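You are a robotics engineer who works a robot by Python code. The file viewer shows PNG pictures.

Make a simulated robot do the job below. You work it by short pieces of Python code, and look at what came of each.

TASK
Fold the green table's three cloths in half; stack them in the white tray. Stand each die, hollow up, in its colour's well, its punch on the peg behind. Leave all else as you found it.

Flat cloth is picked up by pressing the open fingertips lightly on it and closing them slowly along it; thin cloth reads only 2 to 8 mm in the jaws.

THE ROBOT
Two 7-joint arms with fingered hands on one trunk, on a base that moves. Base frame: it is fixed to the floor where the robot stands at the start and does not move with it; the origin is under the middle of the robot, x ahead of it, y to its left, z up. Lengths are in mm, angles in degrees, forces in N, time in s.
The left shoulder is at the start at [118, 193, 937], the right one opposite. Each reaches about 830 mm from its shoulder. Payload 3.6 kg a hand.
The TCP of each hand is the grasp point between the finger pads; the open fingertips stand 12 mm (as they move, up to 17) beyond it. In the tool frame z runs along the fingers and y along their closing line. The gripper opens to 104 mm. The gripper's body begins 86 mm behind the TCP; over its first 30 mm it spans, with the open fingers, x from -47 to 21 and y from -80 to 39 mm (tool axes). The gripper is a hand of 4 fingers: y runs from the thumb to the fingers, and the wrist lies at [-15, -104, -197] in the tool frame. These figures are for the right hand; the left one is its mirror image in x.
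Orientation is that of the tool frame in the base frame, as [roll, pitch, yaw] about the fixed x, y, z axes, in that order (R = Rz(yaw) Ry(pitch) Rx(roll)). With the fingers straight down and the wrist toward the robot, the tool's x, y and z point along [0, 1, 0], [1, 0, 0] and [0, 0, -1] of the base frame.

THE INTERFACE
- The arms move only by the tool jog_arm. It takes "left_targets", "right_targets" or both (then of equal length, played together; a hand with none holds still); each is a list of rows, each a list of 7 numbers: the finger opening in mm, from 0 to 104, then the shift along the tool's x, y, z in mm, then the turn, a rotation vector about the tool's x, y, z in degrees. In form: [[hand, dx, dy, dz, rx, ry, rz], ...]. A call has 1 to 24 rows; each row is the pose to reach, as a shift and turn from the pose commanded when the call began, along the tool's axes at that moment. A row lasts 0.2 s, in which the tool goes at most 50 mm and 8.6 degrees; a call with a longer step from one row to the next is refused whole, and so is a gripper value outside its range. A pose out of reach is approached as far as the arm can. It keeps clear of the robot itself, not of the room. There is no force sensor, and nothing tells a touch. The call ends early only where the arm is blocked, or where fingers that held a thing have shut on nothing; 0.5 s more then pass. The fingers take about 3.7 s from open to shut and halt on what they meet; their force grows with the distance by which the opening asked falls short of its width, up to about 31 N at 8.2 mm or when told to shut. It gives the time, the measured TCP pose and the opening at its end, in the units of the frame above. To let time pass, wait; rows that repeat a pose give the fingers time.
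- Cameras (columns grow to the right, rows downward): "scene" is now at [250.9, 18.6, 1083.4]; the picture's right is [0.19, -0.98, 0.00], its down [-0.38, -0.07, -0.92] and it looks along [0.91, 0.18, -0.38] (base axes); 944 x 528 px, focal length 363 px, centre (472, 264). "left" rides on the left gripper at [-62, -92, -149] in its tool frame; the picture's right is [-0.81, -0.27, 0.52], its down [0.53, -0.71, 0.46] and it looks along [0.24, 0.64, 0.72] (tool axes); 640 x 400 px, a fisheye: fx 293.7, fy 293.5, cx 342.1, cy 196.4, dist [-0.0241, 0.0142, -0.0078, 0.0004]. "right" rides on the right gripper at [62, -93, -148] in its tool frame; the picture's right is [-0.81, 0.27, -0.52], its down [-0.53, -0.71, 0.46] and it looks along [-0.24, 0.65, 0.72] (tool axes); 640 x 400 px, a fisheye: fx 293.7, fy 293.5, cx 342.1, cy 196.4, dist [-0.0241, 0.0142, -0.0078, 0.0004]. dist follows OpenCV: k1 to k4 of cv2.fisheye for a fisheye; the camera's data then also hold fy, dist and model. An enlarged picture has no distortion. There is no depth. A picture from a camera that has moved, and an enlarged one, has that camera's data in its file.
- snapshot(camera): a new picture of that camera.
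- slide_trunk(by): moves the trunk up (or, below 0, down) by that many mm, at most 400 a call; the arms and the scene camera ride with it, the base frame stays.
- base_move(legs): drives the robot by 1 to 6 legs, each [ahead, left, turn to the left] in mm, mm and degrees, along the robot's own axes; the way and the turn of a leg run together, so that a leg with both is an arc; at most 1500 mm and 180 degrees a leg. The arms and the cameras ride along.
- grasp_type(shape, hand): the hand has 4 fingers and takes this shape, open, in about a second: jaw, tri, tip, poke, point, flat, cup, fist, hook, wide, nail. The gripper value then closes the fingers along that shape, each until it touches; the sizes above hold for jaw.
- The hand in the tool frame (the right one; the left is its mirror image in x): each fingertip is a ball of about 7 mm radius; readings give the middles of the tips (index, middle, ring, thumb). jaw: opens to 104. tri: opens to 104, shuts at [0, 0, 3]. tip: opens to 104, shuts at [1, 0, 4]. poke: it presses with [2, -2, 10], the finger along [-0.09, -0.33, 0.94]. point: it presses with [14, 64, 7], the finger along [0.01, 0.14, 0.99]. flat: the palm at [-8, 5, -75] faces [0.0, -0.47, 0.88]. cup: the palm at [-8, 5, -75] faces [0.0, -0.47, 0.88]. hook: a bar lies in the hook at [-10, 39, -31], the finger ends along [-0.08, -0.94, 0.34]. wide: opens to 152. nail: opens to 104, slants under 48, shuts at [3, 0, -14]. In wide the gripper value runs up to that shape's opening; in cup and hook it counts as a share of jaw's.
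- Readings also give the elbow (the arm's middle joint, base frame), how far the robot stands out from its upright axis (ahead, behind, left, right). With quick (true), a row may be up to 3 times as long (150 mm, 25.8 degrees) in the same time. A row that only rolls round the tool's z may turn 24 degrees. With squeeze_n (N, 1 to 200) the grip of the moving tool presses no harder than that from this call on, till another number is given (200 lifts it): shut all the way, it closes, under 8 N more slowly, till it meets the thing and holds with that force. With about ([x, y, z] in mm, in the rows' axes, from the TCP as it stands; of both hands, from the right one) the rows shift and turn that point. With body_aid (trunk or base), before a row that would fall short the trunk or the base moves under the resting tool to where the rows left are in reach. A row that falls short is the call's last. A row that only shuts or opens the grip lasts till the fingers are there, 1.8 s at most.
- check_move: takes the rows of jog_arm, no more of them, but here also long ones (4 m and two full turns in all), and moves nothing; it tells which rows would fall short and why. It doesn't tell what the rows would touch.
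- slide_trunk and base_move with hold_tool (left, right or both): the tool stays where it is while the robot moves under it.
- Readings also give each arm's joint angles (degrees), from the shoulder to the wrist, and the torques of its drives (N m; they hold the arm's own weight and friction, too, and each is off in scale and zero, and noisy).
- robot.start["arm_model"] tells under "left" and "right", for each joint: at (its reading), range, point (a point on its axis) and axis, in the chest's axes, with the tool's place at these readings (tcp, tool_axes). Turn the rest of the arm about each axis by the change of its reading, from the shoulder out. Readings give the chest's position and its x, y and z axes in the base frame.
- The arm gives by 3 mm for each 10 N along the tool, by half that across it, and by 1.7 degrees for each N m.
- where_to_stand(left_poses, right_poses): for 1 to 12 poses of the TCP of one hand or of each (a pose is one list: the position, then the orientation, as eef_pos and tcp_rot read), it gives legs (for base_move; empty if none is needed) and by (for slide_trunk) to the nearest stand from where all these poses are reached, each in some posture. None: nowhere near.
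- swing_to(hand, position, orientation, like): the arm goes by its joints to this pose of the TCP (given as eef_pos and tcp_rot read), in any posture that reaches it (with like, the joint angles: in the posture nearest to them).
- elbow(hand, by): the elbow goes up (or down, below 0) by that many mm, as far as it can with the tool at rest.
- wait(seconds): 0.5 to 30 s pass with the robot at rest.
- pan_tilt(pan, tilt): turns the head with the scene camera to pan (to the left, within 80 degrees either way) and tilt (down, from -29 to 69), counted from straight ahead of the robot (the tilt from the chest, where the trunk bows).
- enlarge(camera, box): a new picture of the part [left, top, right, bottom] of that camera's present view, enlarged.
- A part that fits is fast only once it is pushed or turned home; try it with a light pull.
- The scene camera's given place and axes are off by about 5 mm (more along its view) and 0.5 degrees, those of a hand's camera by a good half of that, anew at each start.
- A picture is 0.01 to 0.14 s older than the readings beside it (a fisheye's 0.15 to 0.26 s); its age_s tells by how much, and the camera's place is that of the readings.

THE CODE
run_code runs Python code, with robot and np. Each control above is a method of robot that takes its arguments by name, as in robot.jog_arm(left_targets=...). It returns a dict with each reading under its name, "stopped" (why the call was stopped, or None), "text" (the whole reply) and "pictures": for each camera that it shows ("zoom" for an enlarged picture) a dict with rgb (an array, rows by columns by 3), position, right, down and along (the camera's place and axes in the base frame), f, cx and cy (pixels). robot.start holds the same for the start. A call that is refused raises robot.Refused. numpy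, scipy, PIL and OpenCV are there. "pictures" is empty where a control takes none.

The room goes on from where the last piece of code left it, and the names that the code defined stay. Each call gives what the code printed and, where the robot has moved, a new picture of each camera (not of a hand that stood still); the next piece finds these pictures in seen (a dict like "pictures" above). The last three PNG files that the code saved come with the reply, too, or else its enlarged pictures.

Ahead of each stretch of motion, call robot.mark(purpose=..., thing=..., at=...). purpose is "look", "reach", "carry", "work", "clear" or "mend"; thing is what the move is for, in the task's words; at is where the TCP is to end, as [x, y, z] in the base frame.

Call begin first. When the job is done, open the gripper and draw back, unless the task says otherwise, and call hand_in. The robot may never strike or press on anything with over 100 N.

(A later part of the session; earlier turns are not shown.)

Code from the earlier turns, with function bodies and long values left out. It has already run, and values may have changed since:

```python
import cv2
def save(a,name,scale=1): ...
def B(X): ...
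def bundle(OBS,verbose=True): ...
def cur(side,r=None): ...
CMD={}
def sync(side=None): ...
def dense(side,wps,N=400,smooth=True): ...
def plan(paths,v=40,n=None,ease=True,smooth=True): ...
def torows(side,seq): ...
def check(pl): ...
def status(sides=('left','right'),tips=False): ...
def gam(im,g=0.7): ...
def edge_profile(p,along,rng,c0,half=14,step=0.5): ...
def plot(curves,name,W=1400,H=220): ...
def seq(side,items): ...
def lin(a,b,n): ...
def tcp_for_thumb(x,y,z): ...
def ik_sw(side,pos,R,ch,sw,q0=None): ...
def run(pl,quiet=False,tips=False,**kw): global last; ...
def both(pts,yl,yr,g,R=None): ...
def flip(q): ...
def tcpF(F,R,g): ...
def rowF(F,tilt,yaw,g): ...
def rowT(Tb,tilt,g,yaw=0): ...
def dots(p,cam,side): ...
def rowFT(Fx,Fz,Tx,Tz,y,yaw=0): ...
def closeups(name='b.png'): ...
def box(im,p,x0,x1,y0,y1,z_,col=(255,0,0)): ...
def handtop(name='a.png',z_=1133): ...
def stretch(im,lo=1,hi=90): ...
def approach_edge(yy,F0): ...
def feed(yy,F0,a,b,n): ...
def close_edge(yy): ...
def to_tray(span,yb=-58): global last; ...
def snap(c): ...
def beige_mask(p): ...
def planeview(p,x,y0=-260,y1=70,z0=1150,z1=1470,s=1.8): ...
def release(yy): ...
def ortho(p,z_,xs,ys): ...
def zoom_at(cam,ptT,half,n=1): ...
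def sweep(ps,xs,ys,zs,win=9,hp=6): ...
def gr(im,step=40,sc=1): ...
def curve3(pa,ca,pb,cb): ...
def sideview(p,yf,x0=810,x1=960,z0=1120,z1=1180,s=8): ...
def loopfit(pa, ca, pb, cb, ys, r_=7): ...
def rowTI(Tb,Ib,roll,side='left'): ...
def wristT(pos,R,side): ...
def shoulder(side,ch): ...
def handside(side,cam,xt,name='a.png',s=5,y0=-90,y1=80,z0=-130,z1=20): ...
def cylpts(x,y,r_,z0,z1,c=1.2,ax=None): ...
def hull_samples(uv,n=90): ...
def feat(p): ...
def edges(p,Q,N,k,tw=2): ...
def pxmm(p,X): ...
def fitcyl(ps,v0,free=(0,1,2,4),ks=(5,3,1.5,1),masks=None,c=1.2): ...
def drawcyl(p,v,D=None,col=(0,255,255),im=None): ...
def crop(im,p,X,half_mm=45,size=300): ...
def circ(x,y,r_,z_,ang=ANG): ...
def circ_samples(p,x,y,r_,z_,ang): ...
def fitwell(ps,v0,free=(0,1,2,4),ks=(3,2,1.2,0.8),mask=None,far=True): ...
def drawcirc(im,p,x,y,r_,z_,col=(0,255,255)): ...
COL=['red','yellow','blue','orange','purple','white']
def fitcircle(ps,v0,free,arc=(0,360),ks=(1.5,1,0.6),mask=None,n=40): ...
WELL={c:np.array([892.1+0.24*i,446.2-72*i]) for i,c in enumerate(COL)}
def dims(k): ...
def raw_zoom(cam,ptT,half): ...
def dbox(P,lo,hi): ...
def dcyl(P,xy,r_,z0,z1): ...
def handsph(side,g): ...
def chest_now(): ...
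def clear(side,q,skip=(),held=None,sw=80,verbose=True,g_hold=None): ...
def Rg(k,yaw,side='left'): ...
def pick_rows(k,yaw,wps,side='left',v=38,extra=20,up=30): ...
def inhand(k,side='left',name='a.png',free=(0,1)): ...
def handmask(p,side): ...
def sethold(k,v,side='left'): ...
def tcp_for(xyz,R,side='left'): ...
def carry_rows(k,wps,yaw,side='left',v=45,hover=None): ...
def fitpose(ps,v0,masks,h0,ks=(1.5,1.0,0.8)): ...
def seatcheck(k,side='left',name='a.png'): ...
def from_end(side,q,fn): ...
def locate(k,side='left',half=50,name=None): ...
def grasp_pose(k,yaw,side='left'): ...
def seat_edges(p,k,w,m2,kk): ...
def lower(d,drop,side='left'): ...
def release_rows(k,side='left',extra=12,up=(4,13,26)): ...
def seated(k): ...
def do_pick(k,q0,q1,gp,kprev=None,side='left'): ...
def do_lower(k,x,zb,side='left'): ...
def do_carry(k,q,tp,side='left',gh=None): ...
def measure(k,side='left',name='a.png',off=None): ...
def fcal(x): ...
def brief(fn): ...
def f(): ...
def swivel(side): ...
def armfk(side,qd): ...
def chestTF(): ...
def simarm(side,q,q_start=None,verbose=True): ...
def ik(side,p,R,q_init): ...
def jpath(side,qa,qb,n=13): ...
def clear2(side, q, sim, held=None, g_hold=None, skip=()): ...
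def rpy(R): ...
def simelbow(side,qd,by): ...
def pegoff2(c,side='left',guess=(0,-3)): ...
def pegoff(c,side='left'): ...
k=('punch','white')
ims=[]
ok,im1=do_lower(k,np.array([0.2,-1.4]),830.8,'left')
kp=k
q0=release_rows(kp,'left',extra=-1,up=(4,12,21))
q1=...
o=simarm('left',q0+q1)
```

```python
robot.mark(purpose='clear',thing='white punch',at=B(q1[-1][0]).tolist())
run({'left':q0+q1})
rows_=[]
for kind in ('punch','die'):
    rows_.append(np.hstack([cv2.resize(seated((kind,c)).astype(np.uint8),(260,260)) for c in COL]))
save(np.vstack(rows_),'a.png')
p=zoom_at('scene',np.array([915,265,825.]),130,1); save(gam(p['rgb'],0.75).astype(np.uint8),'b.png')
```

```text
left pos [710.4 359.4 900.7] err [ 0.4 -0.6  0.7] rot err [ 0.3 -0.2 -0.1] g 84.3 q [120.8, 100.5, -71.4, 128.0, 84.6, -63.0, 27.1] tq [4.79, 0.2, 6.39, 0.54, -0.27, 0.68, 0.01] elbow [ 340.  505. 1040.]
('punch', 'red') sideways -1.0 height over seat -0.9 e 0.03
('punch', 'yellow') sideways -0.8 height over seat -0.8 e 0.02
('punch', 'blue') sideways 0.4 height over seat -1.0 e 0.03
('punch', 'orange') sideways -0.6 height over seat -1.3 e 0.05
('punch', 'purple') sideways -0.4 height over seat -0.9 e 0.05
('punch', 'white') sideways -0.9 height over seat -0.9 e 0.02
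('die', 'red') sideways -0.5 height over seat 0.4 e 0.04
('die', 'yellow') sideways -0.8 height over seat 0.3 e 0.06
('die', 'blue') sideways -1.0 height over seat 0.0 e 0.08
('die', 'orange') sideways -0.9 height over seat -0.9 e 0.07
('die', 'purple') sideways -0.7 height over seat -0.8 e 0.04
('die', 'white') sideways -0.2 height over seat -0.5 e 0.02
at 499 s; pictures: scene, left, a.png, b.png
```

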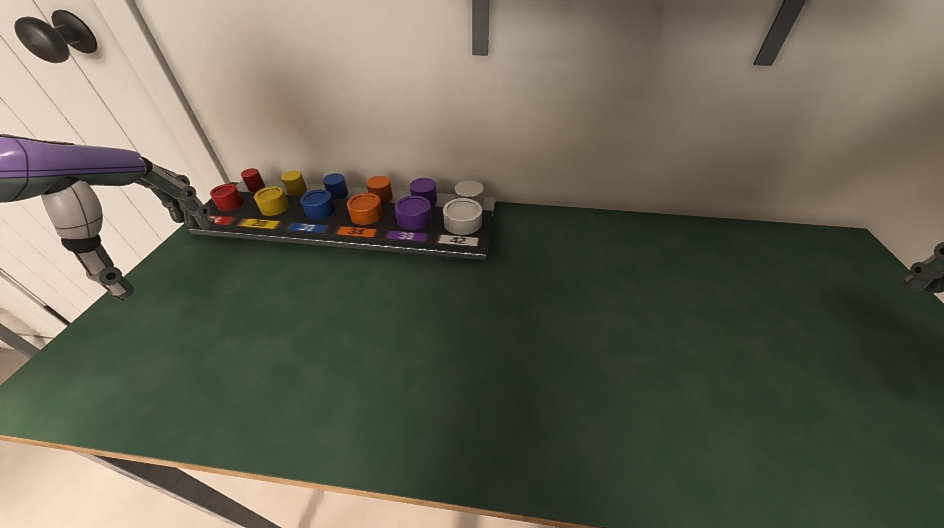

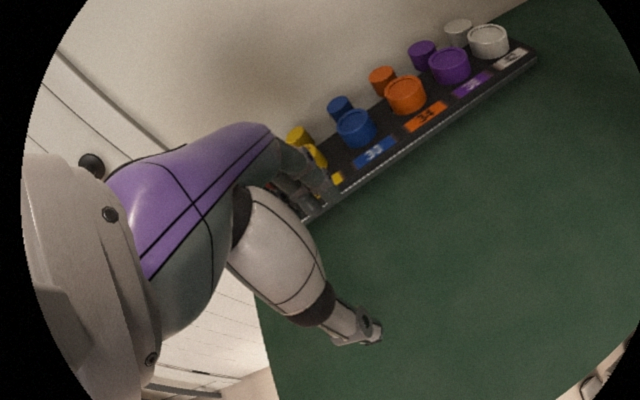

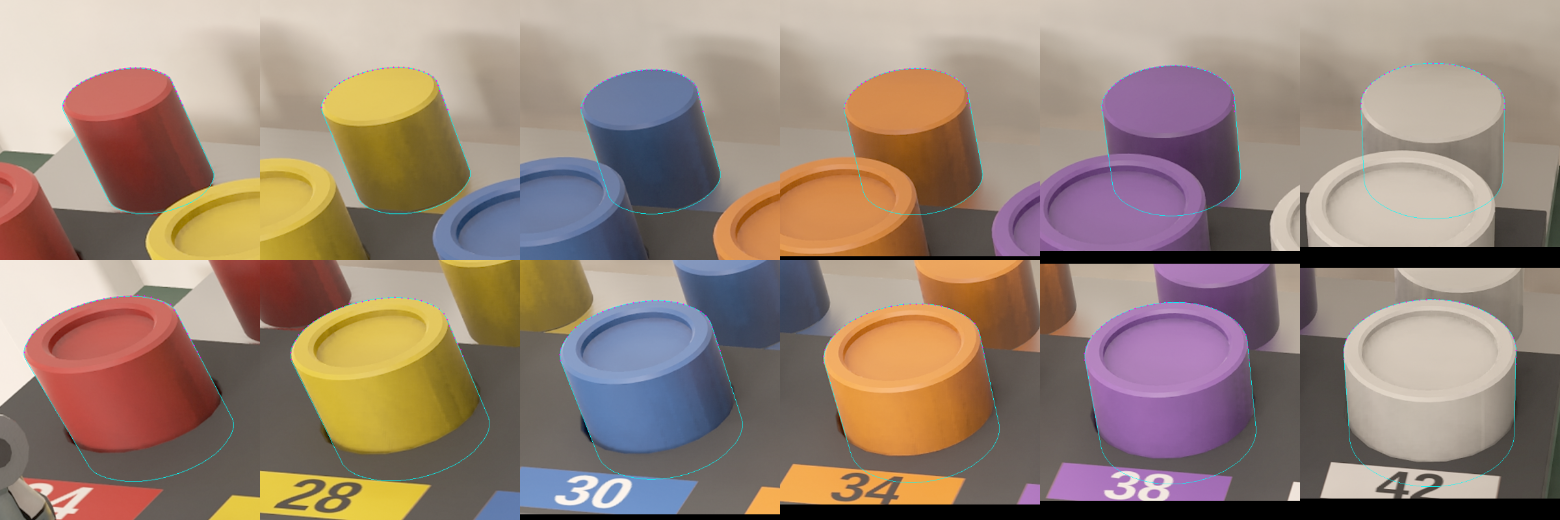

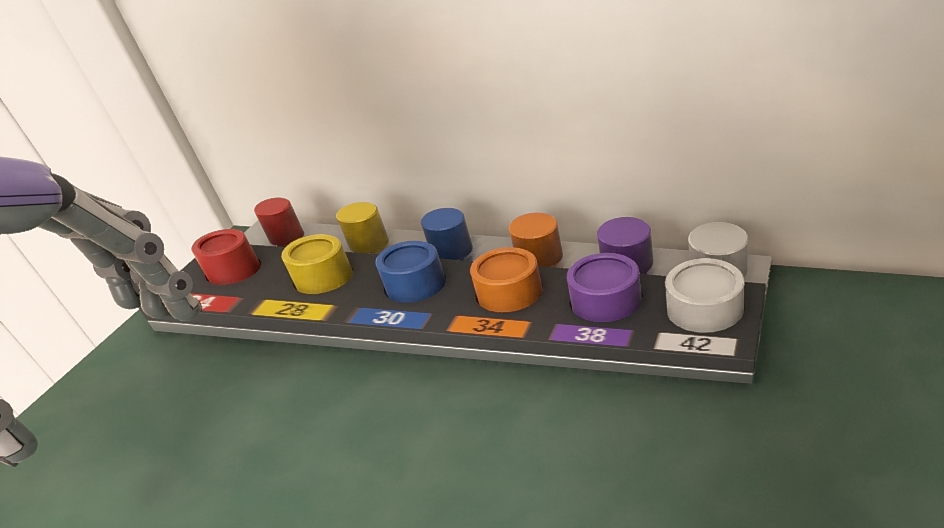

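Request:
hand_in()

```text
Handed in.
```

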